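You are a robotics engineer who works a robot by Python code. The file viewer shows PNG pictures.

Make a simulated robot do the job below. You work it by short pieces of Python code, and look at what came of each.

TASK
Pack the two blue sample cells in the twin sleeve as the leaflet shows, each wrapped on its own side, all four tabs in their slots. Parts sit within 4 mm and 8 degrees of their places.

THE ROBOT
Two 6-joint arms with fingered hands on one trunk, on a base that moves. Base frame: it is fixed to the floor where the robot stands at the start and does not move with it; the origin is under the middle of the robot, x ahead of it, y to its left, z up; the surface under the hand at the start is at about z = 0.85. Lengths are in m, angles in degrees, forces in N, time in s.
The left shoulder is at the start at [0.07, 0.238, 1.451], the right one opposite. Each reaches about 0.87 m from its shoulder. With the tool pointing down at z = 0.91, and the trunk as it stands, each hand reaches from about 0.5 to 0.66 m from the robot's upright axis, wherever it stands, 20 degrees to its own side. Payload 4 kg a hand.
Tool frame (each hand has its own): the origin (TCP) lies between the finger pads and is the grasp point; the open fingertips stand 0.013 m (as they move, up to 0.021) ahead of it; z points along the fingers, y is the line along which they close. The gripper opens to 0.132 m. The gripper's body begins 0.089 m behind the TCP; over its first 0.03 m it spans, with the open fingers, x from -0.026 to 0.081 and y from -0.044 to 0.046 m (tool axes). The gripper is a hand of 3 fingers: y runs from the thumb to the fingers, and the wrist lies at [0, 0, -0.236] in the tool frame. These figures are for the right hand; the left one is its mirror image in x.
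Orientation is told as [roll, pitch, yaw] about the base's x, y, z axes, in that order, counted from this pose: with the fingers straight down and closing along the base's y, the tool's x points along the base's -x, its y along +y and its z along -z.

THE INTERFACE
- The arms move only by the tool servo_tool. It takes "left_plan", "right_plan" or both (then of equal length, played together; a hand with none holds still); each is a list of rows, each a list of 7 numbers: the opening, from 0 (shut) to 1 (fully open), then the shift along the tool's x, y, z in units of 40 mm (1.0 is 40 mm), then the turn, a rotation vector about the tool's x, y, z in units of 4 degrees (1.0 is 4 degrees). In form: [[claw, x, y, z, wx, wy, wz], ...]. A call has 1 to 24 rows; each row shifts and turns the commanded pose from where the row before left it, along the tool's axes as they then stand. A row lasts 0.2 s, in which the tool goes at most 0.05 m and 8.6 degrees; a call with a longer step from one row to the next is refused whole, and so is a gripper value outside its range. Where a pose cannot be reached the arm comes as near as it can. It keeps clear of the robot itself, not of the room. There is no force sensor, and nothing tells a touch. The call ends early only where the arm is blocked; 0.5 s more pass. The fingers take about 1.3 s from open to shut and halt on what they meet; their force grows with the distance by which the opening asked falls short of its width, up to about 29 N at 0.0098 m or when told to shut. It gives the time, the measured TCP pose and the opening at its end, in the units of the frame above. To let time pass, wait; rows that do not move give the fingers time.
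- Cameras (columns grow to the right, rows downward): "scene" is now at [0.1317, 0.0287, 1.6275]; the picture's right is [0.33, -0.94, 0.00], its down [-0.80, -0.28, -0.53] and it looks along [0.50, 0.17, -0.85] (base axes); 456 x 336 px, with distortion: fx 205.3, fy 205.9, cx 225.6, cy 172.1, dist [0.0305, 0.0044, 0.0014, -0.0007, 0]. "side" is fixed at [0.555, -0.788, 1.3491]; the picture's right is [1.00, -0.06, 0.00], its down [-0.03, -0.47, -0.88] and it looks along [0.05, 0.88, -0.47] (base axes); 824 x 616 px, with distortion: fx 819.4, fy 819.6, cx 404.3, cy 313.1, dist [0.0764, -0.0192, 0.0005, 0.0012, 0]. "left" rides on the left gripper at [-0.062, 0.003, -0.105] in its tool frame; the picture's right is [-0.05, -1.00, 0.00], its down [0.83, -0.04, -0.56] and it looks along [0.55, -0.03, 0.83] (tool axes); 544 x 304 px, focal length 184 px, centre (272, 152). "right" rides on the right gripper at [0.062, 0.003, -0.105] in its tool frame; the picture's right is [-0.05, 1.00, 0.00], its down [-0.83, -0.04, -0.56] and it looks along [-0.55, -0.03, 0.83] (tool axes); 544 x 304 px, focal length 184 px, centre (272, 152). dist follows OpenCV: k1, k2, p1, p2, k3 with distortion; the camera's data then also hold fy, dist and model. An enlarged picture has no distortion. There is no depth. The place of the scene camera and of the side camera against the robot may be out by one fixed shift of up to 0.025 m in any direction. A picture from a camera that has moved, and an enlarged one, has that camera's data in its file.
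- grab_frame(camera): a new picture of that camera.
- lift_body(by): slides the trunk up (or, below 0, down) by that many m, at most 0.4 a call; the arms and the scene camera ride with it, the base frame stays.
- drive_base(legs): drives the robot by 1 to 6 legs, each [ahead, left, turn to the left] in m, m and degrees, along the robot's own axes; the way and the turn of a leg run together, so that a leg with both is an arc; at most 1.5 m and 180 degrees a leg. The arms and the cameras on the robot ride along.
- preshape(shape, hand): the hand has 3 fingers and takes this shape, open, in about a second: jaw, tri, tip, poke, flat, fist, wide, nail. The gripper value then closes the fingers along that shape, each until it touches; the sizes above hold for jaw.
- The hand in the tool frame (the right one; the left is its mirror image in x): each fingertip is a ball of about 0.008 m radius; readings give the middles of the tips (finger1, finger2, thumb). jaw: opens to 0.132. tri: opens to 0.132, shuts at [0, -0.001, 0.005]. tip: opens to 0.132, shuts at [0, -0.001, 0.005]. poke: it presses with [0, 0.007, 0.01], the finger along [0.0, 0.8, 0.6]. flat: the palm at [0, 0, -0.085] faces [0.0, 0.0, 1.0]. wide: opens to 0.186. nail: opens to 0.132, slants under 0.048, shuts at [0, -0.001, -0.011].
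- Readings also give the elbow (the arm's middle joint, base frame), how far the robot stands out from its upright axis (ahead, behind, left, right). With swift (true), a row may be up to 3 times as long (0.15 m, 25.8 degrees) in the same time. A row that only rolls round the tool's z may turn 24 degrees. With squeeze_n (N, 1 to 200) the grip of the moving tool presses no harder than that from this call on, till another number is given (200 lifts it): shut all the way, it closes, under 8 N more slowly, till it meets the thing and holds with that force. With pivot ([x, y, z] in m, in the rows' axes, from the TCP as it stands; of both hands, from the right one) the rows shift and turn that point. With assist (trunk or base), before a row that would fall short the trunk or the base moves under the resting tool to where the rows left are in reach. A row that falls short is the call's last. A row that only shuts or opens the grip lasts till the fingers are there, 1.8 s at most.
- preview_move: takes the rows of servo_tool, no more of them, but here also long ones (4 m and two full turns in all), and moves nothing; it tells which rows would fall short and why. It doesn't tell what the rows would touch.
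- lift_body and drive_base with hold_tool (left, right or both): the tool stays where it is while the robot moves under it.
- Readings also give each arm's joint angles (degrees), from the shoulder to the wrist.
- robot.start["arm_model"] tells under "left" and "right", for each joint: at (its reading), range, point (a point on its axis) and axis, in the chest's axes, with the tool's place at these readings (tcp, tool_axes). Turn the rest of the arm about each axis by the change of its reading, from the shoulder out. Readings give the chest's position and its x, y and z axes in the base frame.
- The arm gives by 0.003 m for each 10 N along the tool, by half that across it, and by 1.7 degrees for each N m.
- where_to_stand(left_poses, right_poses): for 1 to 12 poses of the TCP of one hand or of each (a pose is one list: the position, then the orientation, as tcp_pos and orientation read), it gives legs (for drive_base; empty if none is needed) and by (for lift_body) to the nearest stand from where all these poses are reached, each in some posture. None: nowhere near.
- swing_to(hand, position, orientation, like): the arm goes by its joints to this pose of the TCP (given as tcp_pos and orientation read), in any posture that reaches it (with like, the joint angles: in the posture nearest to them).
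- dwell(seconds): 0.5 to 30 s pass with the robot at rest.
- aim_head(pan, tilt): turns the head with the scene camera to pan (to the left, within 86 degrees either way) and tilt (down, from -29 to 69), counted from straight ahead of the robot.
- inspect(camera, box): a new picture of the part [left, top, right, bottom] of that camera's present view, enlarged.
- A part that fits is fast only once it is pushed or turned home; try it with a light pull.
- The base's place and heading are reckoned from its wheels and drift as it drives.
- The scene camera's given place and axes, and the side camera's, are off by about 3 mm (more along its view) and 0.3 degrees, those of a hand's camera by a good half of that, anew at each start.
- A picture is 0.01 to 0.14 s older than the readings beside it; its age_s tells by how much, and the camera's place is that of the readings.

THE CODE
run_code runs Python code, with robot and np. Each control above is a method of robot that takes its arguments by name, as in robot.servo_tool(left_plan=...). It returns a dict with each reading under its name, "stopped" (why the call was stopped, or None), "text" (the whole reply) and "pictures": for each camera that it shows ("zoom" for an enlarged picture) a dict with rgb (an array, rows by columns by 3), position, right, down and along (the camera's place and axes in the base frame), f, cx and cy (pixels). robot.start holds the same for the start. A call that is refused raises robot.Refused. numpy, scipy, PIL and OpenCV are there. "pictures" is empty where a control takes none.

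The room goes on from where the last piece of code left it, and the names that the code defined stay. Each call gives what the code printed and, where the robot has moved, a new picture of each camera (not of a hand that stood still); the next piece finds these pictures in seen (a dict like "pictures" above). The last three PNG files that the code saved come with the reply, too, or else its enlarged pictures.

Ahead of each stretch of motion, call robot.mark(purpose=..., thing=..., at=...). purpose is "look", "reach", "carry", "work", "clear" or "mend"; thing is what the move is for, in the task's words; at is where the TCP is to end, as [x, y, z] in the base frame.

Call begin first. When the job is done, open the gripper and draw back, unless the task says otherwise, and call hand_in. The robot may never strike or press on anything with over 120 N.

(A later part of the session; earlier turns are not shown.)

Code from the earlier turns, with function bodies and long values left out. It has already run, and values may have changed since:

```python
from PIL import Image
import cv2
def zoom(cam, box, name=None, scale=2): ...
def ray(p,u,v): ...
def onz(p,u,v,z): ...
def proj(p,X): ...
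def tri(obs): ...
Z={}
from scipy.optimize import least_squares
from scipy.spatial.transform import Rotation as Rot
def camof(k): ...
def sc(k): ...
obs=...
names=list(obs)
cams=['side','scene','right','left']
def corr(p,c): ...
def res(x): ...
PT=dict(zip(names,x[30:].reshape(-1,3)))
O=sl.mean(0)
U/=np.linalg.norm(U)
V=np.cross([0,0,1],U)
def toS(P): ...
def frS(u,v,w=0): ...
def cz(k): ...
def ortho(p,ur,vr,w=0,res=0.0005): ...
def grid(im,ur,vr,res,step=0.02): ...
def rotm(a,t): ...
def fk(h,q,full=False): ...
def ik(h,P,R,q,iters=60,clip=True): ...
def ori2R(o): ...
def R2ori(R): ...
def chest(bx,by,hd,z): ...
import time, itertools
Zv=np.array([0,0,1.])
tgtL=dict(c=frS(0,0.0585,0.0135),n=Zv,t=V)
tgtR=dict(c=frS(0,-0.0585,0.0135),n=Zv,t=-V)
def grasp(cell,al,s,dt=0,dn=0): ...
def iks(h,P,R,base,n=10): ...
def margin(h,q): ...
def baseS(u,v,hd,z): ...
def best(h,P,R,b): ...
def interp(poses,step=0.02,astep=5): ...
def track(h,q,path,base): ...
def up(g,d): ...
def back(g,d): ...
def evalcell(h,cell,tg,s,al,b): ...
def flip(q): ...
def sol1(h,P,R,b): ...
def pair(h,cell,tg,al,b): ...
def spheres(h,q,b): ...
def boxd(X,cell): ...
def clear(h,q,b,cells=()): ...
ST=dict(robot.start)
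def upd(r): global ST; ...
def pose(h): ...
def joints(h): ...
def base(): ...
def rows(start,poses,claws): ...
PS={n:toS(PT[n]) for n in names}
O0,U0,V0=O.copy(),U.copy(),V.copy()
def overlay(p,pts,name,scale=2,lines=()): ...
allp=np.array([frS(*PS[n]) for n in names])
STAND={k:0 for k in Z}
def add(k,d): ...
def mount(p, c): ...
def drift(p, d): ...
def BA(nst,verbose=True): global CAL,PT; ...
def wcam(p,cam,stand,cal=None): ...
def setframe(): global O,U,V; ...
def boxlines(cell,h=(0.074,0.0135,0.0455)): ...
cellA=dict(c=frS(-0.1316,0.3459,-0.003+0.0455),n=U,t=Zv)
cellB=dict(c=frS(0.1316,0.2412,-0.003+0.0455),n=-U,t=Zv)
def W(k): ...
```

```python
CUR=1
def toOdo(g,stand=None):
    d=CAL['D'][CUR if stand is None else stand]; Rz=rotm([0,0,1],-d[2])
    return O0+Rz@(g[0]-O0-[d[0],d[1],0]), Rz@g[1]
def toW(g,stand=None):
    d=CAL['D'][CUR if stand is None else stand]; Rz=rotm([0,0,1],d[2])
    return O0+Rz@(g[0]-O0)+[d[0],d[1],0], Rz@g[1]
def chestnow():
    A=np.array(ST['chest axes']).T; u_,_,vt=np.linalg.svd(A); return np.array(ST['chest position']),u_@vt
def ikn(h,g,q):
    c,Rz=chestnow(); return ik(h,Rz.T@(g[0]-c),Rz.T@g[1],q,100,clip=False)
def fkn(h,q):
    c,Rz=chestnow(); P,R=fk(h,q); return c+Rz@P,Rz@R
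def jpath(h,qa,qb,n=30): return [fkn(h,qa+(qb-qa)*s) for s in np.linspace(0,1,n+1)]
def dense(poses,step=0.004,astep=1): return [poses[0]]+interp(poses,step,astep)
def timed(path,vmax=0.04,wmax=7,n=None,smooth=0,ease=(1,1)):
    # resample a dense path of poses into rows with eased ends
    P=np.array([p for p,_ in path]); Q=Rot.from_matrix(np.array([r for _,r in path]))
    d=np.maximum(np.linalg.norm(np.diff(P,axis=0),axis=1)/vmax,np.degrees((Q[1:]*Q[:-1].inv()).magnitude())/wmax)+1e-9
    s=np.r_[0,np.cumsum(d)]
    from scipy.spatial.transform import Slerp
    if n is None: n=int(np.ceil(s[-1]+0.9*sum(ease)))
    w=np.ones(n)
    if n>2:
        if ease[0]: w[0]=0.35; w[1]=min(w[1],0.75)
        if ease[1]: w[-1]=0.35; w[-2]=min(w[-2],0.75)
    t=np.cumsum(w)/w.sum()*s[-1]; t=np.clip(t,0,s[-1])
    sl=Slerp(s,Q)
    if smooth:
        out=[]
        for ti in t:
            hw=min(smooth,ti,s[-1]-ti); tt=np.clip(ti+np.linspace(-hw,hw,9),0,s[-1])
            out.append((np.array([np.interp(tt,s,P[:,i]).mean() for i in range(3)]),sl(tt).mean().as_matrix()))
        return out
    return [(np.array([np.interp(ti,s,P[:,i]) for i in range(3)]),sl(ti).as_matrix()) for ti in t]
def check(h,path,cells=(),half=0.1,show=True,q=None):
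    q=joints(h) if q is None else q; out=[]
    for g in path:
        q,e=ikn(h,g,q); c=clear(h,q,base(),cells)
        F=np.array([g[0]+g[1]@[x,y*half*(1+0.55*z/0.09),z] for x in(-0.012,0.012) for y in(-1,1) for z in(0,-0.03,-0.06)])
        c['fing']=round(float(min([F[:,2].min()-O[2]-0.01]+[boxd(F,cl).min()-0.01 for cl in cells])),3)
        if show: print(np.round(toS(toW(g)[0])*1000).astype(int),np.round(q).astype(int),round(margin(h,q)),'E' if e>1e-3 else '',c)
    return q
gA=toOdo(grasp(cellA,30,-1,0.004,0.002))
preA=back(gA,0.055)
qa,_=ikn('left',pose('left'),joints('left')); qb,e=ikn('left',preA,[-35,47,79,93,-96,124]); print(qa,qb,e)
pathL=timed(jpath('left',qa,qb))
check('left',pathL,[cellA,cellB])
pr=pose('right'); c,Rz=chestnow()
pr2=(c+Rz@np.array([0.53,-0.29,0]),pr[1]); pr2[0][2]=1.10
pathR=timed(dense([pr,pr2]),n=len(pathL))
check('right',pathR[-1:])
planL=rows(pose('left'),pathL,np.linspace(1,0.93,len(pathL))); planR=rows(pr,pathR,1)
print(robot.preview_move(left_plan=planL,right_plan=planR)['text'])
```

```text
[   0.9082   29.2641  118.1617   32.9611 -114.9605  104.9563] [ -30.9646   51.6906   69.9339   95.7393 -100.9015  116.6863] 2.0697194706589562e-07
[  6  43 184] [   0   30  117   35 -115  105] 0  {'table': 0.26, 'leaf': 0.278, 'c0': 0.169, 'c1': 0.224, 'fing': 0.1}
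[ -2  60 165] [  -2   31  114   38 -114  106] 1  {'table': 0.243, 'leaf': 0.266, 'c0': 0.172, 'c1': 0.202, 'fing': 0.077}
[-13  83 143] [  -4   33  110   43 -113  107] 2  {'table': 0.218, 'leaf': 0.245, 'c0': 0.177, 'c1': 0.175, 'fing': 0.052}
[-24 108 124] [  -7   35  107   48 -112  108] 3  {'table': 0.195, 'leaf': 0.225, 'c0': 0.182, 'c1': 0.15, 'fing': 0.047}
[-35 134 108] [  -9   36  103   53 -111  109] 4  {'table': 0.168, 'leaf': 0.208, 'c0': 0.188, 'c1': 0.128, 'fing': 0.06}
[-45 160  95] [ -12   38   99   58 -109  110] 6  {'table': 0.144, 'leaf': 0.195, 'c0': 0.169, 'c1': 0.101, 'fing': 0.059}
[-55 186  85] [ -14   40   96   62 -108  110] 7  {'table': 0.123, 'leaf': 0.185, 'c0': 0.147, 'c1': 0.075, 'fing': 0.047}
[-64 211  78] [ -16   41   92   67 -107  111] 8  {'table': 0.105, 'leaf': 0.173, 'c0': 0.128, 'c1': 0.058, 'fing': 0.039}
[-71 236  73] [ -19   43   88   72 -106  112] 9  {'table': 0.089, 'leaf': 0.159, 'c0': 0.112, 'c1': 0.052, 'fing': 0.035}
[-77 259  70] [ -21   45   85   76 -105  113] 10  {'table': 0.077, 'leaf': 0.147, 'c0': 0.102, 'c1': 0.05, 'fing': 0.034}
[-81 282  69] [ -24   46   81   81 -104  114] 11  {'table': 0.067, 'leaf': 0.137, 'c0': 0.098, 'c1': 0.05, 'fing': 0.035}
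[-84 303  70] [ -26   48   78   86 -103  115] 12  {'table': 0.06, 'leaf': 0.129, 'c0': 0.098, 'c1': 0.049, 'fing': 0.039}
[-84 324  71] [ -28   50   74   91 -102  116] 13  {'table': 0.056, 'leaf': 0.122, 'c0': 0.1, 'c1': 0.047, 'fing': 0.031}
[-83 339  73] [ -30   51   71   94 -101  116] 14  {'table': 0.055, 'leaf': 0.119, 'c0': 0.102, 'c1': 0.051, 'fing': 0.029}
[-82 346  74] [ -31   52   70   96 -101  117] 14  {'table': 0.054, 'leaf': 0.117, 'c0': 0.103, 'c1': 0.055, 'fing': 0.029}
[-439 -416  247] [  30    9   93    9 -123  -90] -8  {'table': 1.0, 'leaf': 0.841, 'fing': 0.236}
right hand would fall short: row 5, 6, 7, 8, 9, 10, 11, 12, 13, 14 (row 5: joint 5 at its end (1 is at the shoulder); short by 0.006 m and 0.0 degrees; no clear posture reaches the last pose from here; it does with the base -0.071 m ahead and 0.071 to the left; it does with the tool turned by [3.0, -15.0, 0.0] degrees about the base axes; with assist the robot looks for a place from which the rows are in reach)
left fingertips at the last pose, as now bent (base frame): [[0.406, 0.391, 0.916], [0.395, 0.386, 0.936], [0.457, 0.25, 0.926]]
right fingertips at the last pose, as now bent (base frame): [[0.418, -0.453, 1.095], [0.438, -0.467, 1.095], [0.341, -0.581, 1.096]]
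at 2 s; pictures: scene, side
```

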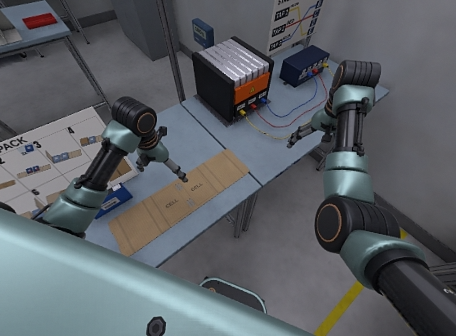

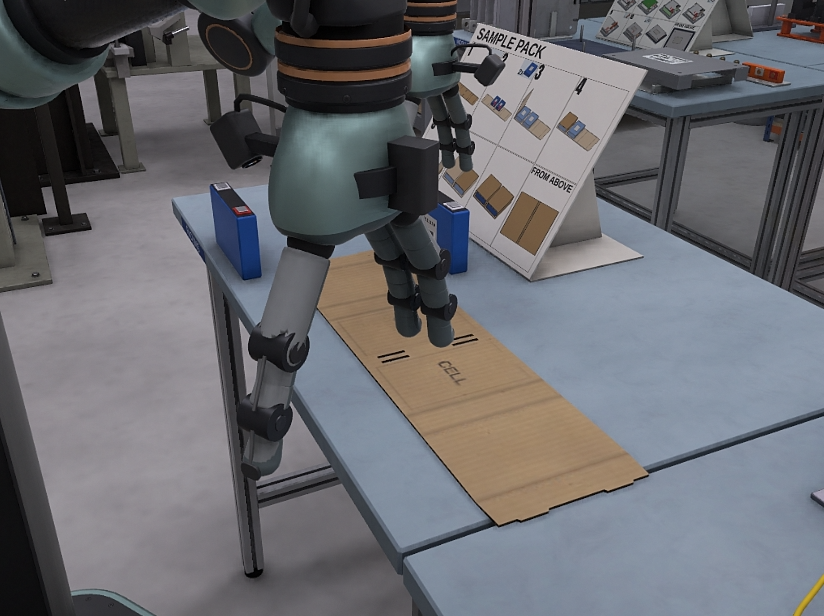

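```python
jp=jpath('left',qa,qb,40)
jp=[up(g,0.03*np.sin(np.pi*(i/40)**1.6)**1.0) for i,g in enumerate(jp)]
pathL=timed(jp)
check('left',pathL,[cellA,cellB])
pr2=(c+Rz@np.array([0.57,-0.31,0]),pr[1]); pr2[0][2]=1.055
pathR=timed(dense([pr,pr2]),n=len(pathL))
check('right',pathR[-1:])
planL=rows(pose('left'),pathL,np.linspace(1,0.93,len(pathL))); planR=rows(pr,pathR,1)
t=robot.preview_move(left_plan=planL,right_plan=planR)['text']; print(t)
if 'fall short' not in t:
    robot.mark(purpose='reach',thing='near blue sample cell',at=gA[0].tolist())
    r=upd(robot.preshape(shape='wide',hand='left')); print(r['left_fingertips'],r['left_grip_width'])
    planL=rows(pose('left'),pathL,np.linspace(1,0.93,len(pathL)))
    r=upd(robot.servo_tool(left_plan=planL,right_plan=planR)); print(r['text']); print(preA[0],R2ori(preA[1]))
```

```text
[  6  43 185] [   0   30  117   35 -115  105] 0  {'table': 0.26, 'leaf': 0.278, 'c0': 0.169, 'c1': 0.224, 'fing': 0.1}
[ -2  60 167] [  -2   31  114   39 -114  106] 1  {'table': 0.244, 'leaf': 0.267, 'c0': 0.173, 'c1': 0.204, 'fing': 0.079}
[-13  83 148] [  -4   33  111   44 -113  108] 2  {'table': 0.223, 'leaf': 0.247, 'c0': 0.179, 'c1': 0.179, 'fing': 0.056}
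[-24 108 133] [  -7   36  108   50 -112  109] 3  {'table': 0.204, 'leaf': 0.23, 'c0': 0.186, 'c1': 0.157, 'fing': 0.05}
[-35 134 122] [  -9   38  105   55 -111  111] 4  {'table': 0.182, 'leaf': 0.215, 'c0': 0.195, 'c1': 0.138, 'fing': 0.061}
[-45 160 114] [ -12   41  102   61 -110  113] 5  {'table': 0.163, 'leaf': 0.204, 'c0': 0.18, 'c1': 0.114, 'fing': 0.076}
[-55 186 109] [ -15   44  100   67 -109  114] 6  {'table': 0.147, 'leaf': 0.197, 'c0': 0.16, 'c1': 0.09, 'fing': 0.071}
[-64 211 106] [ -19   46   97   73 -107  116] 8  {'table': 0.132, 'leaf': 0.186, 'c0': 0.142, 'c1': 0.073, 'fing': 0.067}
[-71 236 103] [ -22   49   94   78 -105  117] 10  {'table': 0.119, 'leaf': 0.173, 'c0': 0.127, 'c1': 0.065, 'fing': 0.065}
[-77 259 100] [ -25   51   91   83 -103  117] 12  {'table': 0.106, 'leaf': 0.16, 'c0': 0.116, 'c1': 0.058, 'fing': 0.063}
[-81 282  96] [ -28   52   87   88 -102  117] 13  {'table': 0.094, 'leaf': 0.149, 'c0': 0.109, 'c1': 0.053, 'fing': 0.051}
[-84 303  90] [ -30   52   82   91 -101  117] 14  {'table': 0.081, 'leaf': 0.138, 'c0': 0.106, 'c1': 0.05, 'fing': 0.04}
[-84 324  83] [ -31   52   77   94 -101  117] 14  {'table': 0.068, 'leaf': 0.128, 'c0': 0.104, 'c1': 0.047, 'fing': 0.031}
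[-83 339  77] [ -31   52   72   95 -101  117] 14  {'table': 0.059, 'leaf': 0.12, 'c0': 0.103, 'c1': 0.051, 'fing': 0.029}
[-82 346  74] [ -31   52   70   96 -101  117] 14  {'table': 0.054, 'leaf': 0.117, 'c0': 0.103, 'c1': 0.055, 'fing': 0.029}
[-435 -461  202] [  34   10   78    8 -111  -92] 4  {'table': 1.0, 'leaf': 0.849, 'fing': 0.191}
every row is in reach
left fingertips at the last pose, as now bent (base frame): [[0.406, 0.391, 0.916], [0.395, 0.386, 0.937], [0.457, 0.25, 0.927]]
right fingertips at the last pose, as now bent (base frame): [[0.439, -0.492, 1.05], [0.458, -0.506, 1.05], [0.362, -0.62, 1.051]]
[[-0.0123, 0.1017, -0.0119], [0.0119, 0.1018, -0.0119], [0.0008, -0.1018, -0.0147]] 0.1861
clock: 7.2
left_tcp_pos: [0.4308, 0.3204, 0.9282]
left_orientation: [-0.2, 60.1, 21.7]
left_grip_width: 0.1746
left_shape: wide
left_fingertips: [[-0.0122, 0.0951, -0.0085], [0.0117, 0.0941, -0.008], [0.0002, -0.0945, -0.0106]]
left_joint angles: [-32.6, 52.4, 0.0, 71.7, 96.8, -99.9, 117.1]
left_elbow: [0.3954, 0.4296, 1.27]
right_tcp_pos: [0.4052, -0.5603, 1.0567]
right_orientation: [-0.2, 0.1, -35.4]
right_grip_width: 0.1321
right_shape: jaw
right_fingertips: [[0.0119, 0.0746, 0.005], [-0.0124, 0.0738, 0.0046], [0.0, -0.075, 0.0041]]
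right_joint angles: [33.0, 10.3, 0.0, 78.8, 9.3, -112.0, -92.1]
right_elbow: [0.1671, -0.3713, 1.2045]
left joints allow a turn about the tool's z of: [290.0, -50.0]
right joints allow a turn about the tool's z of: [260.0, -80.0]
trunk travel left (down, up): [-0.897, 0.043]
robot x, y, heading: [0.1172, 0.0254, -35.4]
stands out: [0.611, 0.254, 0.65, 0.396]
chest position: [0.1209, 0.0239, 1.4513]
chest axes: [[0.8155, -0.5787, -0.0017], [0.5787, 0.8156, -0.0009], [0.0019, -0.0003, 1.0]]
head pan, tilt: [19.3, 58.0]
[0.4324 0.3215 0.9273] [-0.     60.     21.9581]
at 7 s; pictures: scene, right, left, side
```

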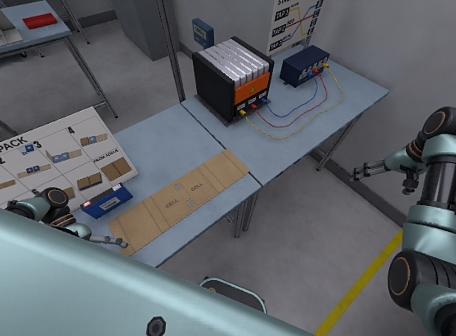

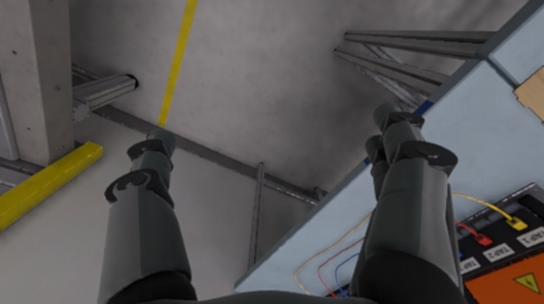

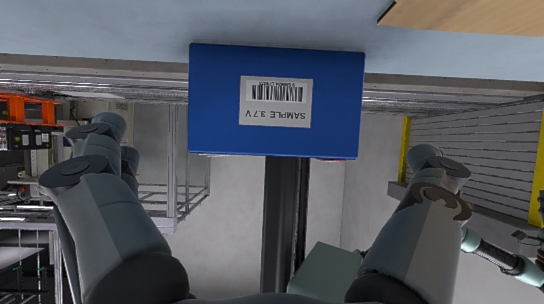

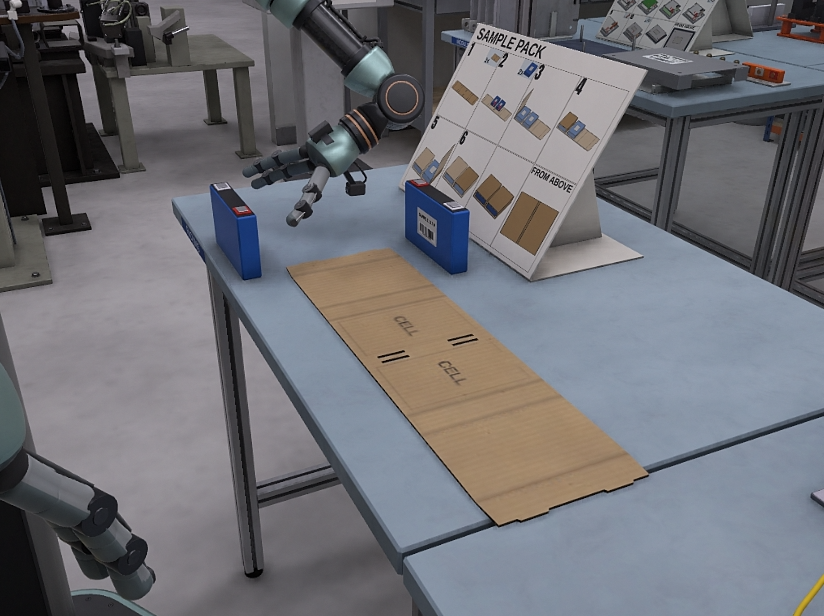

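```python
def shot(k,cam,box):
    Z[k]=zoom(cam,box); STAND[k]=CUR; return W(k)
overlay(shot('l5','left',[175,30,380,170]),[],'a.png',2,boxlines(cellA))
overlay(shot('l6','left',[340,0,480,70]),[PT['cornerLN'],PT['tabLN']],'b.png',2)
def tips(h):
    P,R=toW(pose(h)); return np.array([P+R@np.array(t) for t in ST[h+'_fingertips']])
overlay(shot('side6','side',[230,130,350,235]),tips('left'),'c.png',1.3)
```

```text
at 7 s; pictures: a.png, b.png, c.png
```

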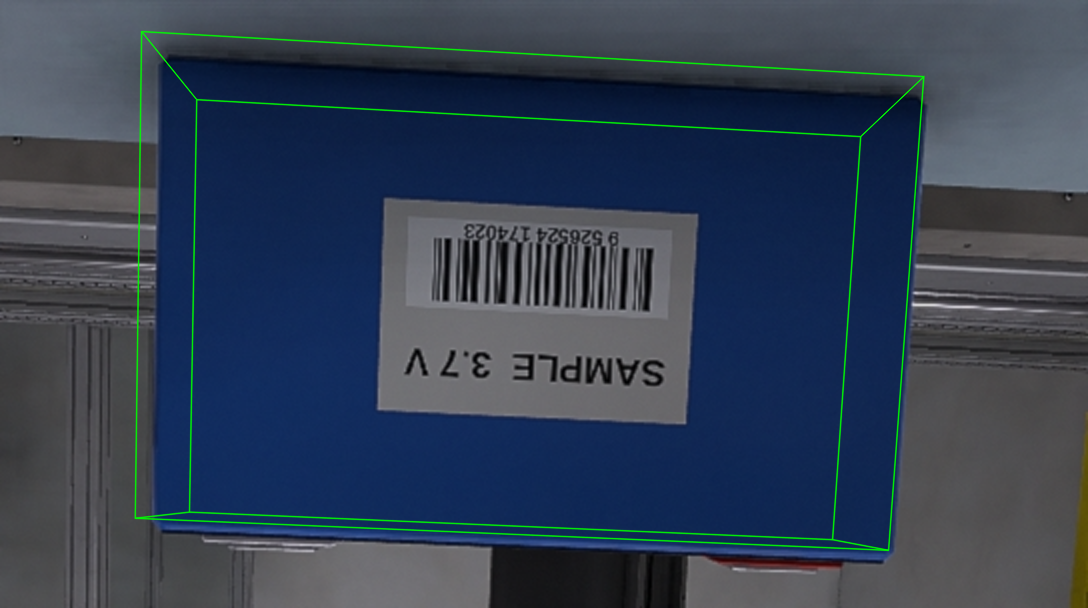

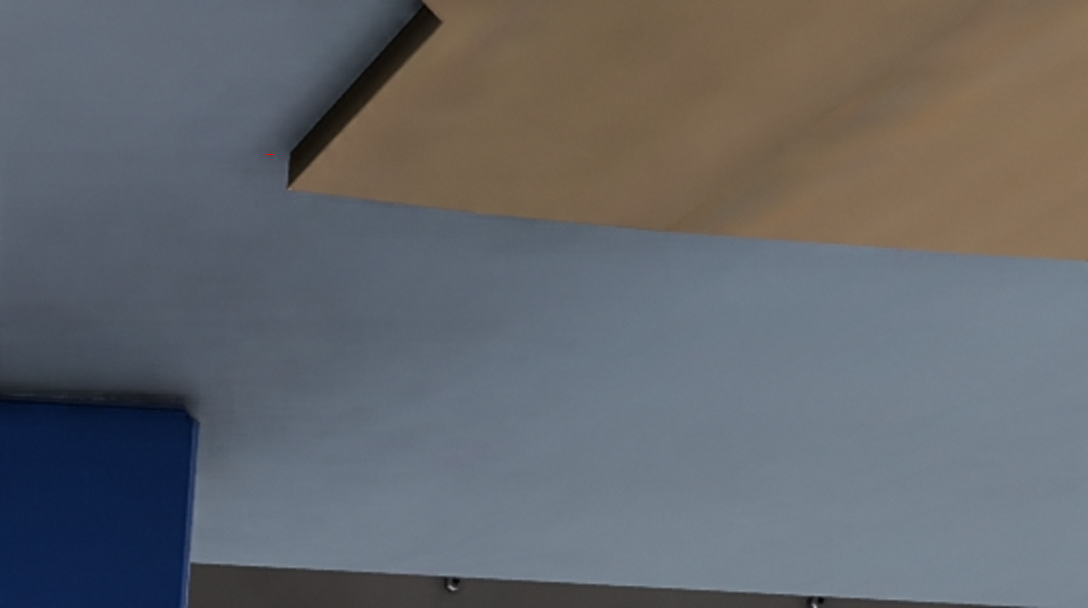

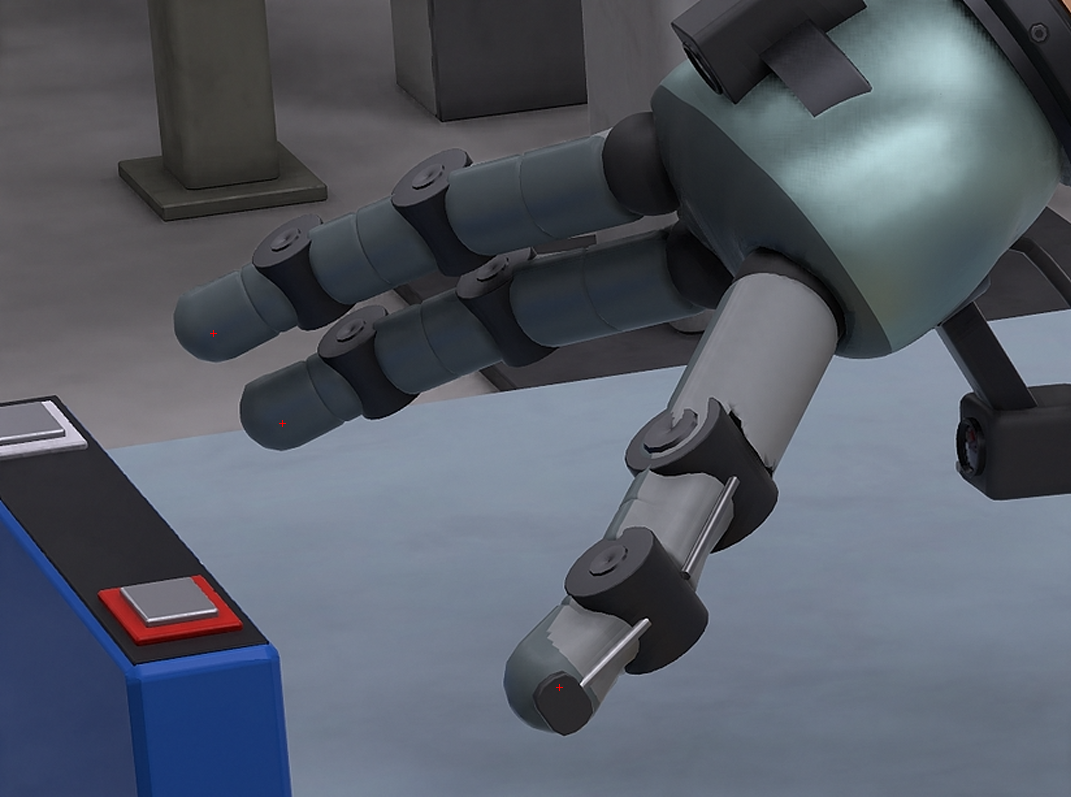

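```python
add('l1',{'Alab_bl':(362,381),'Alab_br':(540,319),'Alab_tr':(565,348),'Alab_tl':(362,417)})
add('l5',{'Alab_bl':(384,197),'Alab_br':(698,214),'Alab_tr':(686,424),'Alab_tl':(377,409)})
add('l3',{'Alab_bl':(541,381),'Alab_br':(602,321),'Alab_tr':(594,394),'Alab_tl':(528,458)})
add('l6',{'cornerLN':(288,189)})
BA(1); setframe()
for n in list(obs)[16:]: print(n,toS(PT[n])*1000)
def upcells():
    global cellA,cellB,tgtL,tgtR
    a=np.mean([toS(PT[n]) for n in PT if n[:3] in('Ar_','Aw_')],0); b=np.mean([toS(PT[n]) for n in PT if n[:3]=='Bw_'],0)
    print(a,b)
    cellA=dict(c=frS(a[0],a[1],-0.003+0.0455),n=U,t=Zv)
    cellB=dict(c=frS(b[0],b[1]+0.052,-0.003+0.0455),n=-U,t=Zv)
    tgtL=dict(c=frS(0,0.0583,0.0135),n=Zv,t=V); tgtR=dict(c=frS(0,-0.0583,0.0135),n=Zv,t=-V)
upcells()
overlay(W('l5'),[],'a.png',2,boxlines(cellA))
overlay(W('side6'),tips('left'),'c.png',1.3,boxlines(cellA))
```

```text
cost 32.00749846738498 365 1.6947758450813903
side [0.0521 0.5458 0.2185] [0.2182 0.0931 0.0182]
scene [0.192  0.3577 0.4967] [ 0.0421 -0.0794  0.0238]
right [1.0708 0.9721 0.0407] [-0.1352 -0.1575 -0.0294]
left [ 0.5144 -0.5968 -1.0045] [-0.0541 -0.0833  0.0456]
{'side': array([ 0.0012, -0.0017, -0.0146]), 'scene': array([ 0.0006, -0.0049, -0.0153])} [array([0., 0., 0.]), array([-0.002 , -0.0055, -0.005 ])] sd drift [0.001  0.0008 0.0021] sd pt [0.0013 0.0011 0.0011]
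O [0.6368 0.0249 0.8549] 21.607533606575675
cornerRN [ -79.027  -285.5735    0.012 ]
cornerRF [  79.1417 -285.0794   -0.0906]
cornerLN [-78.8849 285.3431  -0.0651]
cornerLF [ 78.9997 285.2798   0.0074]
tabLN [-59.0549 288.4014   0.0236]
Ar_nr [-137.6567  283.881    91.4767]
Ar_fr [-124.9681  283.793    91.2679]
Ar_fl [-124.7834  301.3994   91.1745]
Ar_nl [-137.3897  301.3166   91.4267]
Aw_nr [-137.7639  387.5842   91.5676]
Aw_fr [-124.7296  387.6806   91.0854]
Aw_fl [-124.6131  405.599    91.082 ]
Aw_nl [-137.6313  405.4666   91.5724]
Bw_nr [124.4792 179.423   91.5564]
Bw_fr [137.6811 179.6853  91.4396]
Bw_nl [124.7251 197.3072  91.3636]
Bw_fl [137.9065 197.5222  91.3746]
Blab_br [117.5898 210.6296  22.9866]
Blab_bl [117.414  270.5849  23.0446]
Alab_bl [-117.6985  374.4324   22.0462]
Alab_br [-117.6785  314.2835   22.2578]
Alab_tr [-117.9327  314.3428   62.0167]
Alab_tl [-117.9182  374.6125   62.035 ]
[-0.1312  0.3446  0.0913] [0.1312 0.1885 0.0914]
at 7 s; pictures: a.png, c.png
```

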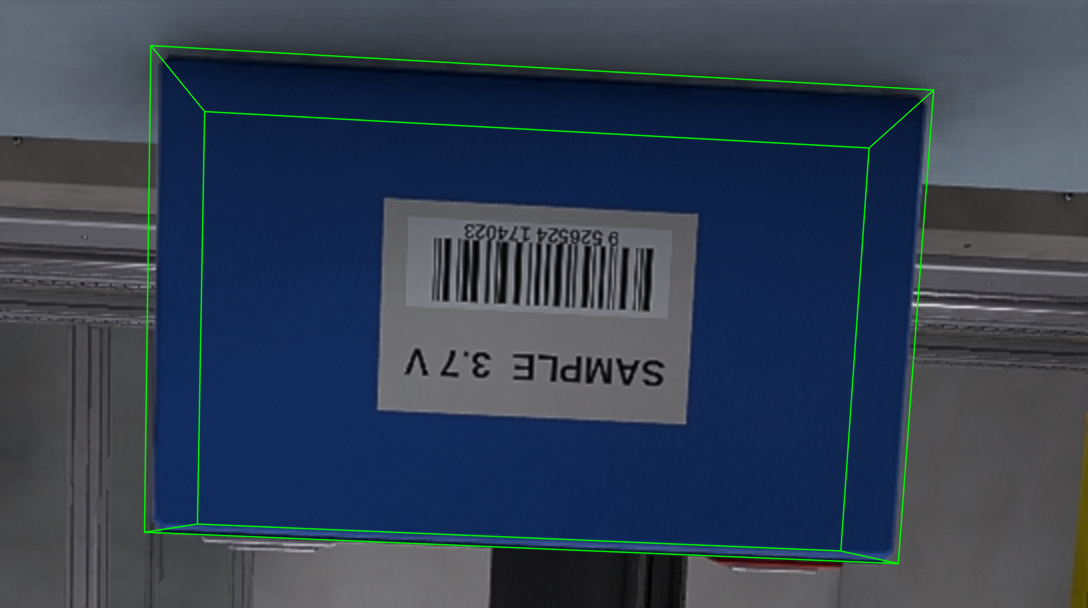

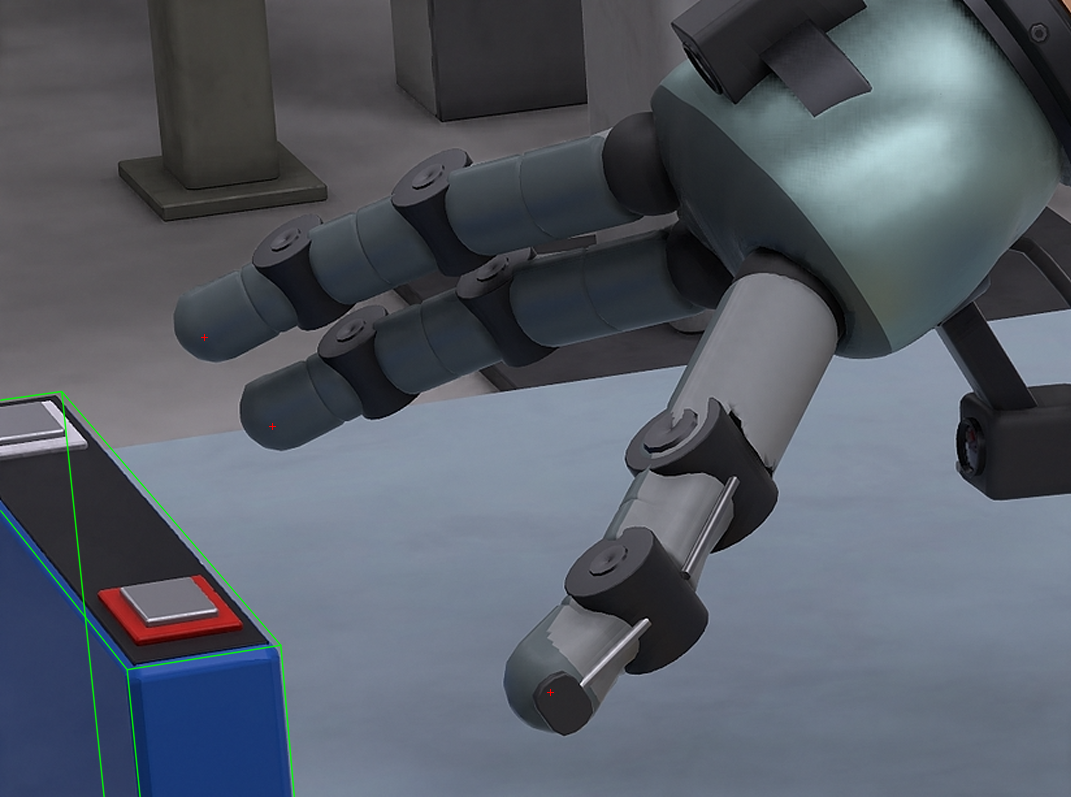

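```python
def go(h,path,claw,**kw):
    plan=rows(pose(h),path,claw)
    r=upd(robot.servo_tool(**{h+'_plan':plan},**kw))
    g=pose(h); e=(g[0]-path[-1][0])*1000; a=np.degrees(Rot.from_matrix(g[1]@path[-1][1].T).as_rotvec())
    print(h,'t',ST['clock'],'S',np.round(toS(toW(g)[0])*1000,1),'err',np.round([e@U,e@V,e[2]],1),np.round([a@U,a@V,a[2]],1),'w',ST[h+'_grip_width'],'q',np.round(joints(h)))
    print('  tips',np.round(toS(tips(h))*1000,1).tolist())
    return r
gA=back(toOdo(grasp(cellA,30,-1,0.004,0.002)),-0.0012)
robot.mark(purpose='reach',thing='near blue sample cell',at=gA[0].tolist())
p=timed(dense([pose('left'),gA]),0.022)
r=go('left',p+[gA],list(np.linspace(0.92,0.87,len(p)))+[0.0])
print(r['left_fingertips'])
overlay(shot('side7','side',[190,160,330,290]),tips('left'),'a.png',1.3,boxlines(cellA))
```

```text
left t 9.7 S [-129.6  346.2   45.6] err [ 0.6  1.6 -0.3] [-0.1  0.2 -0.2] w 0.1504 q [-34.  46.  74.  92. -97. 118.]
  tips [[-124.9, 425.2, 33.9], [-134.9, 426.9, 56.3], [-130.0, 264.4, 46.2]]
[[-0.0123, 0.079, 0.002], [0.0121, 0.0807, -0.0005], [0.0005, -0.0818, -0.0002]]
at 10 s; pictures: scene, left, side, a.png
```

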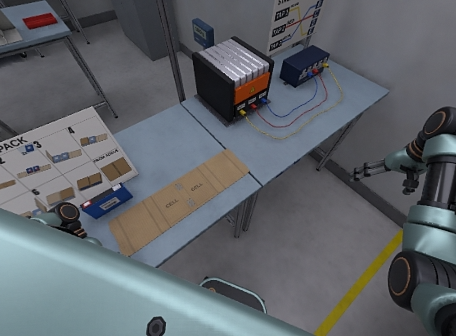

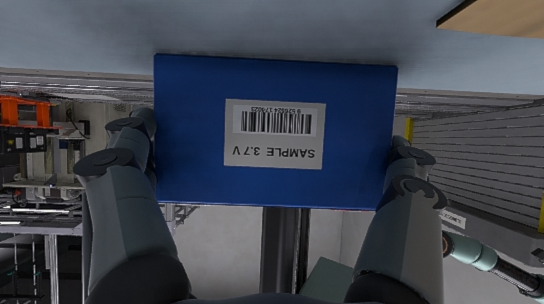

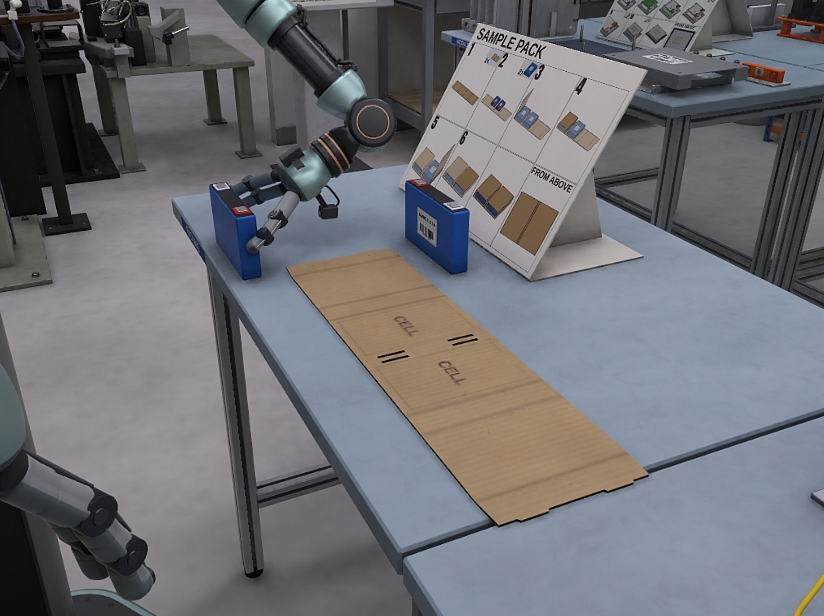

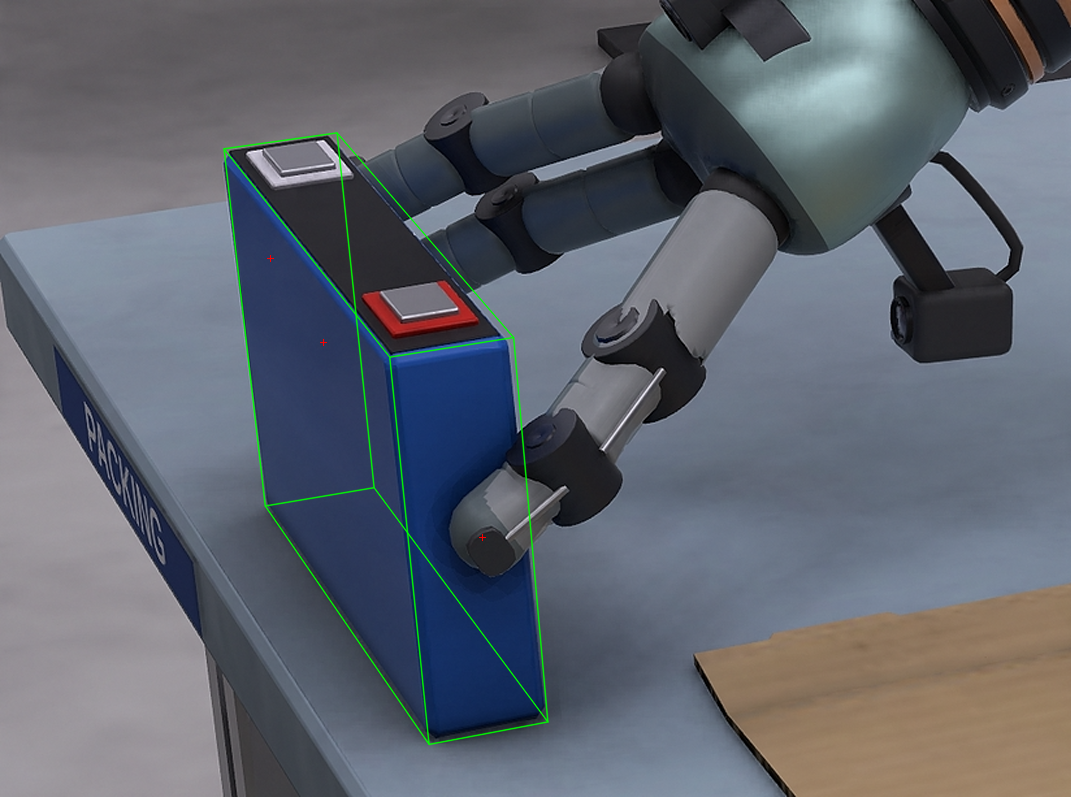

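```python
tA=back(toOdo(grasp(tgtL,30,-1,0.004,0.002)),-0.0012)
robot.mark(purpose='carry',thing='near blue sample cell',at=tA[0].tolist())
shot('l7','left',[140,40,410,220])
g=pose('left'); lift=(g[0]+[0,0,0.035]+0.005*U,g[1])
r=go('left',timed(dense([g,lift]),0.018),0)
print(r['left_fingertips'])
shot('l8','left',[140,40,410,220])
Image.fromarray(np.vstack([Z['l7']['rgb'],Z['l8']['rgb']])).resize((816,912)).save('a.png')
```

```text
left t 11.0 S [-125.9  344.6   79.7] err [-1.3 -1.6 -0.9] [ 0.1 -0.3  0. ] w 0.1457 q [-41.  54.  82. 100. -93. 121.]
  tips [[-121.2, 423.6, 68.1], [-131.3, 425.3, 90.5], [-126.3, 264.1, 79.7]]
[[-0.0123, 0.079, 0.002], [0.0121, 0.0807, -0.0005], [0.0, -0.0805, 0.0001]]
at 11 s; pictures: scene, left, side, a.png
```

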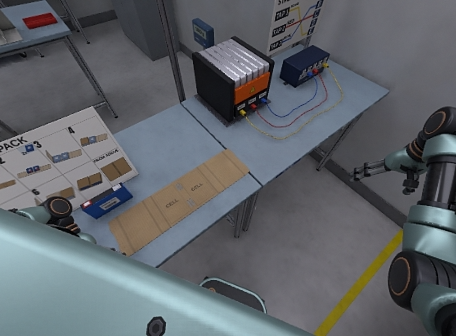

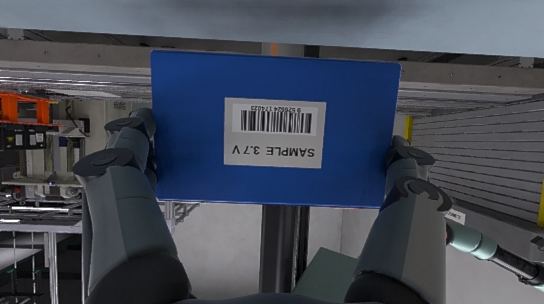

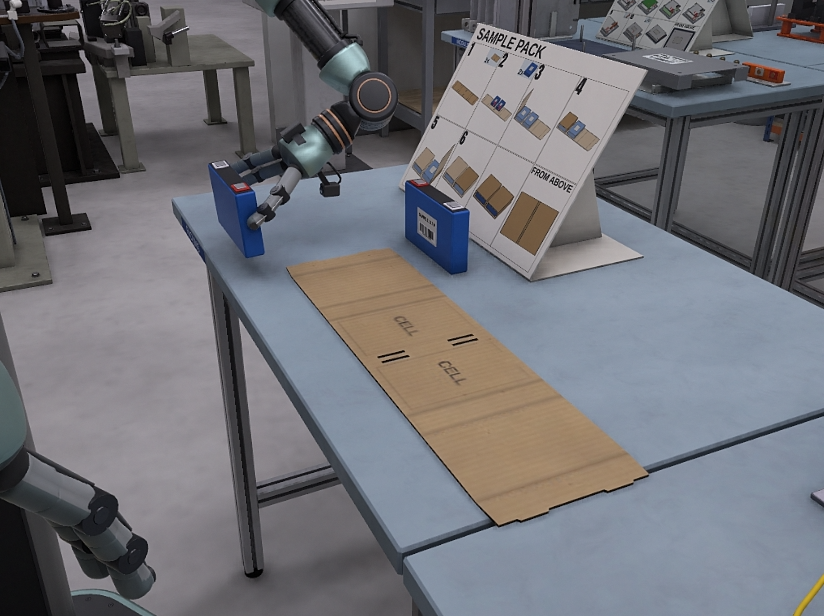

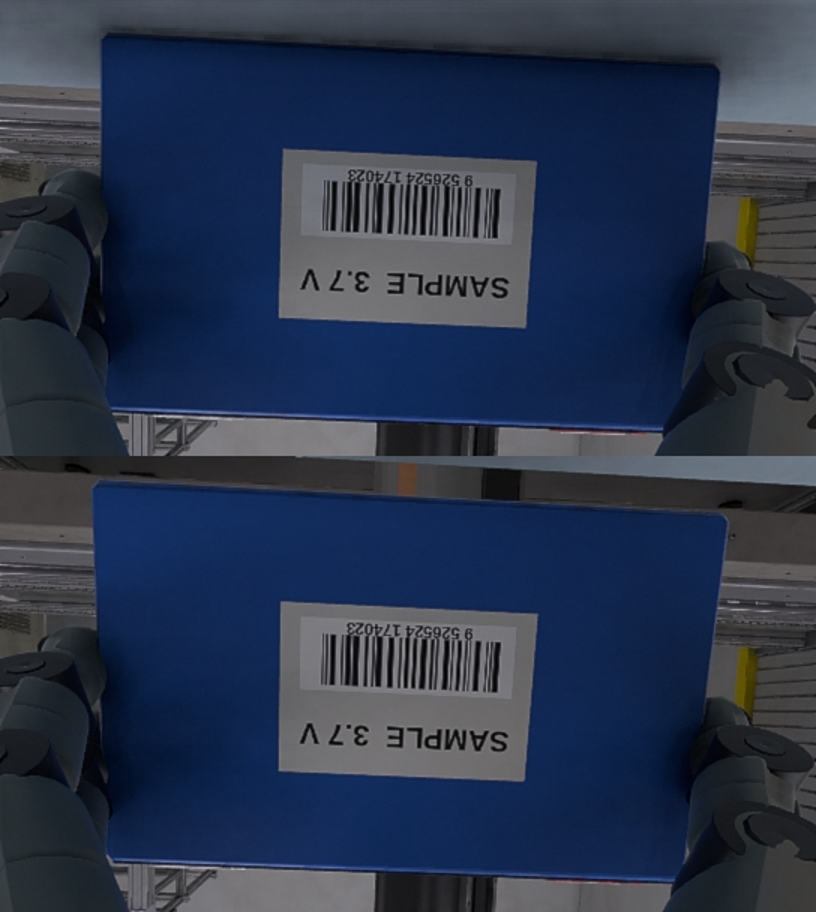

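```python
def findlabel(p):
    im=p['rgb'].astype(float)
    blue=(im[...,2]>1.6*im[...,0]+5)
    m=cv2.morphologyEx(blue.astype(np.uint8),cv2.MORPH_OPEN,np.ones((3,3),np.uint8))
    cs,hi=cv2.findContours(m,cv2.RETR_CCOMP,cv2.CHAIN_APPROX_NONE)
    holes=[c for c,h in zip(cs,hi[0]) if h[3]>=0]
    c=max(holes,key=cv2.contourArea)
    q=cv2.approxPolyDP(c,0.03*cv2.arcLength(c,True),True)[:,0].astype(float)
    assert len(q)==4,q
    g=cv2.GaussianBlur(im[...,0].astype(np.float32),(0,0),0.7)
    from scipy.ndimage import map_coordinates
    L=[]
    for i in range(4):
        a,b=q[i],q[(i+1)%4]; d=(b-a)/np.linalg.norm(b-a); nn=np.array([-d[1],d[0]]); pts=[]
        for s in np.linspace(0.12,0.88,25):
            t=np.arange(-4,4.01,0.1); xy=a+s*(b-a)+t[:,None]*nn
            v=map_coordinates(g,[xy[:,1],xy[:,0]],order=1); dv=np.abs(np.gradient(v))**2
            pts.append(a+s*(b-a)+nn*(t*dv).sum()/dv.sum())
        vx,vy,x0,y0=cv2.fitLine(np.array(pts,np.float32),cv2.DIST_HUBER,0,0.01,0.01)[:,0]
        L.append(np.cross([x0,y0,1],[x0+vx*50,y0+vy*50,1]))
    out=[]
    for i in range(4):
        x=np.cross(L[i-1],L[i]); out.append(x[:2]/x[2]+0.5)
    return np.array(out)
def cellpose(p,guess):
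    px=findlabel(p)
    def mk(x):
        R=Rot.from_rotvec(x[3:]).as_matrix(); return dict(c=guess['c']+x[:3],n=R@guess['n'],t=R@guess['t'])
    def cor(c):
        l=np.cross(c['n'],c['t']); return np.array([c['c']+0.0135*c['n']+a*0.03*l+b*0.02*c['t'] for a,b in[(-1,-1),(1,-1),(1,1),(-1,1)]])
    pg=proj(p,cor(guess)); pg=pg-pg.mean(0)+px.mean(0); px=px[[np.argmin(np.linalg.norm(px-x,axis=1)) for x in pg]]
    s=least_squares(lambda x:(proj(p,cor(mk(x)))-px).ravel(),np.zeros(6),x_scale=0.001)
    c=mk(s.x); print('cell S',np.round(toS(c['c'])*1000,1),'n',np.round([c['n']@U,c['n']@V,c['n'][2]],3),'t',np.round([c['t']@U,c['t']@V,c['t'][2]],3),'rms',np.round(s.fun.std(),2))
    return c
def inhand(c,h):
    P,R=toW(pose(h)); return dict(c=R.T@(c['c']-P),n=R.T@c['n'],t=R.T@c['t'])
def outhand(c,g): 
    P,R=toW(g); return dict(c=P+R@c['c'],n=R@c['n'],t=R@c['t'])
def handfor(ch,tg):
    A=np.stack([ch['n'],ch['t'],np.cross(ch['n'],ch['t'])],1); B=np.stack([tg['n'],tg['t'],np.cross(tg['n'],tg['t'])],1)
    R=B@A.T; return toOdo((tg['c']-R@ch['c'],R))
cellpose(W('l7'),cellA)
c8=cellpose(W('l8'),dict(cellA,c=cellA['c']+[0,0,0.035])); chA=inhand(c8,'left'); print(chA)
tA=handfor(chA,tgtL); pre=up(tA,0.05)
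qa,_=ikn('left',pose('left'),joints('left')); qb,e=ikn('left',pre,[-25,31,102,45,-50,56]); print(qa,qb,e)
jp=jpath('left',qa,qb,40)
pathL=timed(jp,0.035,6)
check('left',pathL,[cellB])
for g in pathL:
    L=np.array(boxlines(outhand(chA,g))).reshape(-1,3); print(round((L[:,2].min()-O[2])*1000),end=' ')
print(robot.preview_move(left_plan=rows(pose('left'),pathL,0))['text'])
```

```text
cell S [-132.6  344.    42. ] n [1.    0.005 0.011] t [-0.011  0.002  1.   ] rms 0.06
cell S [-127.   343.2   74.1] n [0.998 0.008 0.059] t [-0.059  0.001  0.998] rms 0.05
{'c': array([-0.0044, -0.0014,  0.0037]), 'n': array([-0.4497,  0.011 , -0.8931]), 't': array([ 0.8932,  0.001 , -0.4497])}
[-40.3807  53.4767  81.4987  99.655  -93.3855 121.4253] [-28.844   41.0593 110.0846  46.3939 -51.8237  66.022 ] 7.395008936506582e-08
[-125  342   76] [-40  53  82  99 -93 120] 22  {'table': 0.06, 'leaf': 0.16, 'c0': 0.076, 'fing': 0.053}
[-123  335   68] [-40  53  83  96 -91 118] 24  {'table': 0.058, 'leaf': 0.163, 'c0': 0.074, 'fing': 0.041}
[-119  326   59] [-39  52  85  94 -89 115] 26  {'table': 0.056, 'leaf': 0.166, 'c0': 0.073, 'fing': 0.026}
[-115  317   50] [-38  51  86  91 -87 112] 28  {'table': 0.056, 'leaf': 0.17, 'c0': 0.074, 'fing': 0.012}
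[-111  306   42] [-38  51  88  88 -84 109] 28  {'table': 0.057, 'leaf': 0.174, 'c0': 0.076, 'fing': 0.0}
[-105  295   35] [-37  50  89  85 -82 107] 29  {'table': 0.059, 'leaf': 0.178, 'c0': 0.079, 'fing': -0.011}
[-99 283  29] [-37  50  91  83 -80 104] 29  {'table': 0.062, 'leaf': 0.182, 'c0': 0.078, 'fing': -0.02}
[-93 270  24] [-36  49  92  80 -78 101] 30  {'table': 0.065, 'leaf': 0.182, 'c0': 0.077, 'fing': -0.027}
[-86 257  20] [-36  48  94  77 -76  98] 30  {'table': 0.07, 'leaf': 0.184, 'c0': 0.076, 'fing': -0.033}
[-79 243  17] [-35  48  95  75 -74  95] 31  {'table': 0.076, 'leaf': 0.186, 'c0': 0.075, 'fing': -0.036}
[-72 228  15] [-34  47  96  72 -72  93] 32  {'table': 0.079, 'leaf': 0.189, 'c0': 0.076, 'fing': -0.038}
[-65 213  14] [-34  46  98  69 -70  90] 32  {'table': 0.081, 'leaf': 0.193, 'c0': 0.077, 'fing': -0.037}
[-57 198  14] [-33  46  99  67 -68  87] 33  {'table': 0.083, 'leaf': 0.197, 'c0': 0.08, 'fing': -0.034}
[-49 182  16] [-33  45 100  64 -66  85] 33  {'table': 0.086, 'leaf': 0.203, 'c0': 0.085, 'fing': -0.03}
[-42 166  19] [-32  45 102  62 -64  82] 34  {'table': 0.09, 'leaf': 0.209, 'c0': 0.091, 'fing': -0.025}
[-34 149  23] [-32  44 103  59 -62  79] 34  {'table': 0.095, 'leaf': 0.21, 'c0': 0.091, 'fing': -0.018}
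[-27 133  29] [-31  43 105  57 -60  77] 35  {'table': 0.1, 'leaf': 0.211, 'c0': 0.091, 'fing': -0.008}
[-19 116  36] [-31  43 106  54 -58  74] 35  {'table': 0.106, 'leaf': 0.213, 'c0': 0.093, 'fing': 0.003}
[-12  99  44] [-30  42 107  52 -56  71] 36  {'table': 0.113, 'leaf': 0.215, 'c0': 0.095, 'fing': 0.016}
[-6 82 53] [-29  42 109  49 -54  69] 35  {'table': 0.121, 'leaf': 0.217, 'c0': 0.1, 'fing': 0.032}
[-1 70 61] [-29  41 110  47 -53  67] 34  {'table': 0.127, 'leaf': 0.219, 'c0': 0.104, 'fing': 0.044}
[ 1 64 65] [-29  41 110  46 -52  66] 34  {'table': 0.13, 'leaf': 0.22, 'c0': 0.107, 'fing': 0.048}
22 11 -3 -16 -27 -36 -44 -50 -54 -56 -56 -54 -51 -45 -37 -27 -16 -2 13 30 43 50 every row is in reach
left fingertips at the last pose, as now bent (base frame): [[0.696, 0.112, 0.926], [0.689, 0.133, 0.917], [0.543, 0.062, 0.92]]
at 11 s; pictures: scene, side
```

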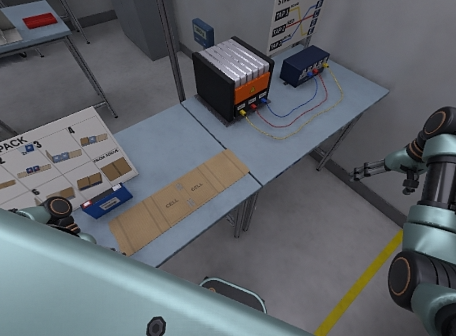

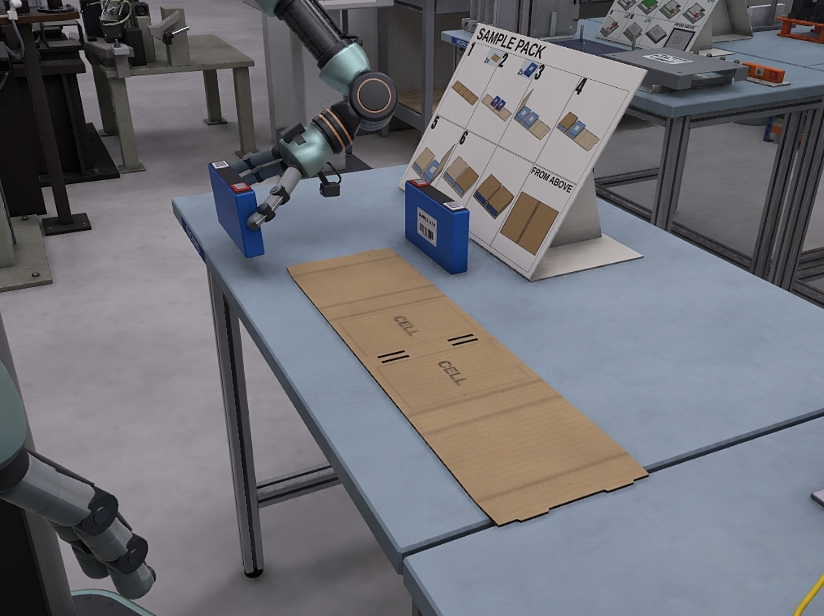

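```python
def arc(g0,g1,bump=0.0,n=40,yaw=None,via=None):
    # position on a raised arc; the turn split into a yaw about the upright and a rest
    y0,y1=g0[1][:,1],g1[1][:,1]
    if yaw is None: yaw=(np.degrees(np.arctan2(y1[1],y1[0])-np.arctan2(y0[1],y0[0]))+180)%360-180
    rest=Rot.from_matrix((rotm([0,0,1],np.radians(yaw))@g0[1]).T@g1[1]).as_rotvec()
    out=[]
    for s in np.linspace(0,1,n+1):
        P=g0[0]+s*(g1[0]-g0[0])+np.array([0,0,bump*np.sin(np.pi*s)])
        if via is not None: P=P+np.array(via)*np.sin(np.pi*s)
        out.append((P,rotm([0,0,1],np.radians(yaw*s))@g0[1]@Rot.from_rotvec(s*rest).as_matrix()))
    return out
pathL=timed(arc(pose('left'),pre,0.025),0.035,6.5)
check('left',pathL,[cellB])
for g in pathL:
    L=np.array(boxlines(outhand(chA,g))).reshape(-1,3); print(round((L[:,2].min()-O[2])*1000),end=' ')
pv=robot.preview_move(left_plan=rows(pose('left'),pathL,0))['text']; print(pv)
```

```text
[-124  340   81] [-41  54  84  99 -92 123] 23  {'table': 0.065, 'leaf': 0.162, 'c0': 0.078, 'fing': 0.061}
[-119  329   83] [-41  56  88  96 -91 125] 24  {'table': 0.075, 'leaf': 0.17, 'c0': 0.084, 'fing': 0.063}
[-113  315   86] [-40  57  93  92 -89 128] 26  {'table': 0.088, 'leaf': 0.181, 'c0': 0.081, 'fing': 0.067}
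[-106  302   89] [-39  58  98  87 -89 130] 26  {'table': 0.101, 'leaf': 0.194, 'c0': 0.082, 'fing': 0.07}
[-100  288   92] [-38  58 103  82 -89 132] 26  {'table': 0.113, 'leaf': 0.205, 'c0': 0.085, 'fing': 0.073}
[-94 274  94] [-36  57 106  77 -91 133] 24  {'table': 0.125, 'leaf': 0.211, 'c0': 0.09, 'fing': 0.076}
[-87 260  96] [-35  55 110  71 -92 133] 23  {'table': 0.136, 'leaf': 0.218, 'c0': 0.097, 'fing': 0.079}
[-81 246  97] [-33  53 113  65 -94 132] 21  {'table': 0.146, 'leaf': 0.225, 'c0': 0.105, 'fing': 0.081}
[-75 232  98] [-31  51 115  59 -96 130] 19  {'table': 0.156, 'leaf': 0.232, 'c0': 0.113, 'fing': 0.082}
[-69 218  98] [-30  48 118  53 -96 127] 19  {'table': 0.164, 'leaf': 0.239, 'c0': 0.122, 'fing': 0.083}
[-62 204  97] [-30  46 120  48 -96 123] 19  {'table': 0.17, 'leaf': 0.246, 'c0': 0.132, 'fing': 0.083}
[-56 190  96] [-29  44 121  43 -95 119] 20  {'table': 0.171, 'leaf': 0.252, 'c0': 0.142, 'fing': 0.077}
[-50 176  95] [-29  42 122  39 -93 114] 22  {'table': 0.171, 'leaf': 0.258, 'c0': 0.151, 'fing': 0.067}
[-43 163  92] [-30  41 123  36 -90 110] 21  {'table': 0.17, 'leaf': 0.263, 'c0': 0.157, 'fing': 0.057}
[-37 149  90] [-30  41 123  34 -86 105] 21  {'table': 0.168, 'leaf': 0.267, 'c0': 0.154, 'fing': 0.047}
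[-31 135  86] [-30  40 122  33 -81 100] 22  {'table': 0.164, 'leaf': 0.268, 'c0': 0.15, 'fing': 0.039}
[-24 121  83] [-31  41 121  33 -75  95] 23  {'table': 0.159, 'leaf': 0.262, 'c0': 0.144, 'fing': 0.035}
[-18 107  79] [-31  41 120  34 -69  90] 24  {'table': 0.153, 'leaf': 0.254, 'c0': 0.137, 'fing': 0.033}
[-12  93  74] [-31  41 117  36 -63  84] 27  {'table': 0.147, 'leaf': 0.245, 'c0': 0.129, 'fing': 0.041}
[-6 79 70] [-30  41 114  40 -57  76] 30  {'table': 0.139, 'leaf': 0.234, 'c0': 0.119, 'fing': 0.054}
[-1 69 66] [-29  41 112  44 -53  70] 32  {'table': 0.133, 'leaf': 0.225, 'c0': 0.111, 'fing': 0.05}
[ 1 64 65] [-29  41 110  46 -52  66] 34  {'table': 0.13, 'leaf': 0.22, 'c0': 0.107, 'fing': 0.048}
29 30 33 36 38 41 44 46 48 50 51 52 53 54 54 53 53 52 52 51 50 50 every row is in reach
left fingertips at the last pose, as now bent (base frame): [[0.696, 0.112, 0.926], [0.689, 0.133, 0.917], [0.543, 0.062, 0.92]]
at 11 s; pictures: scene, side
```

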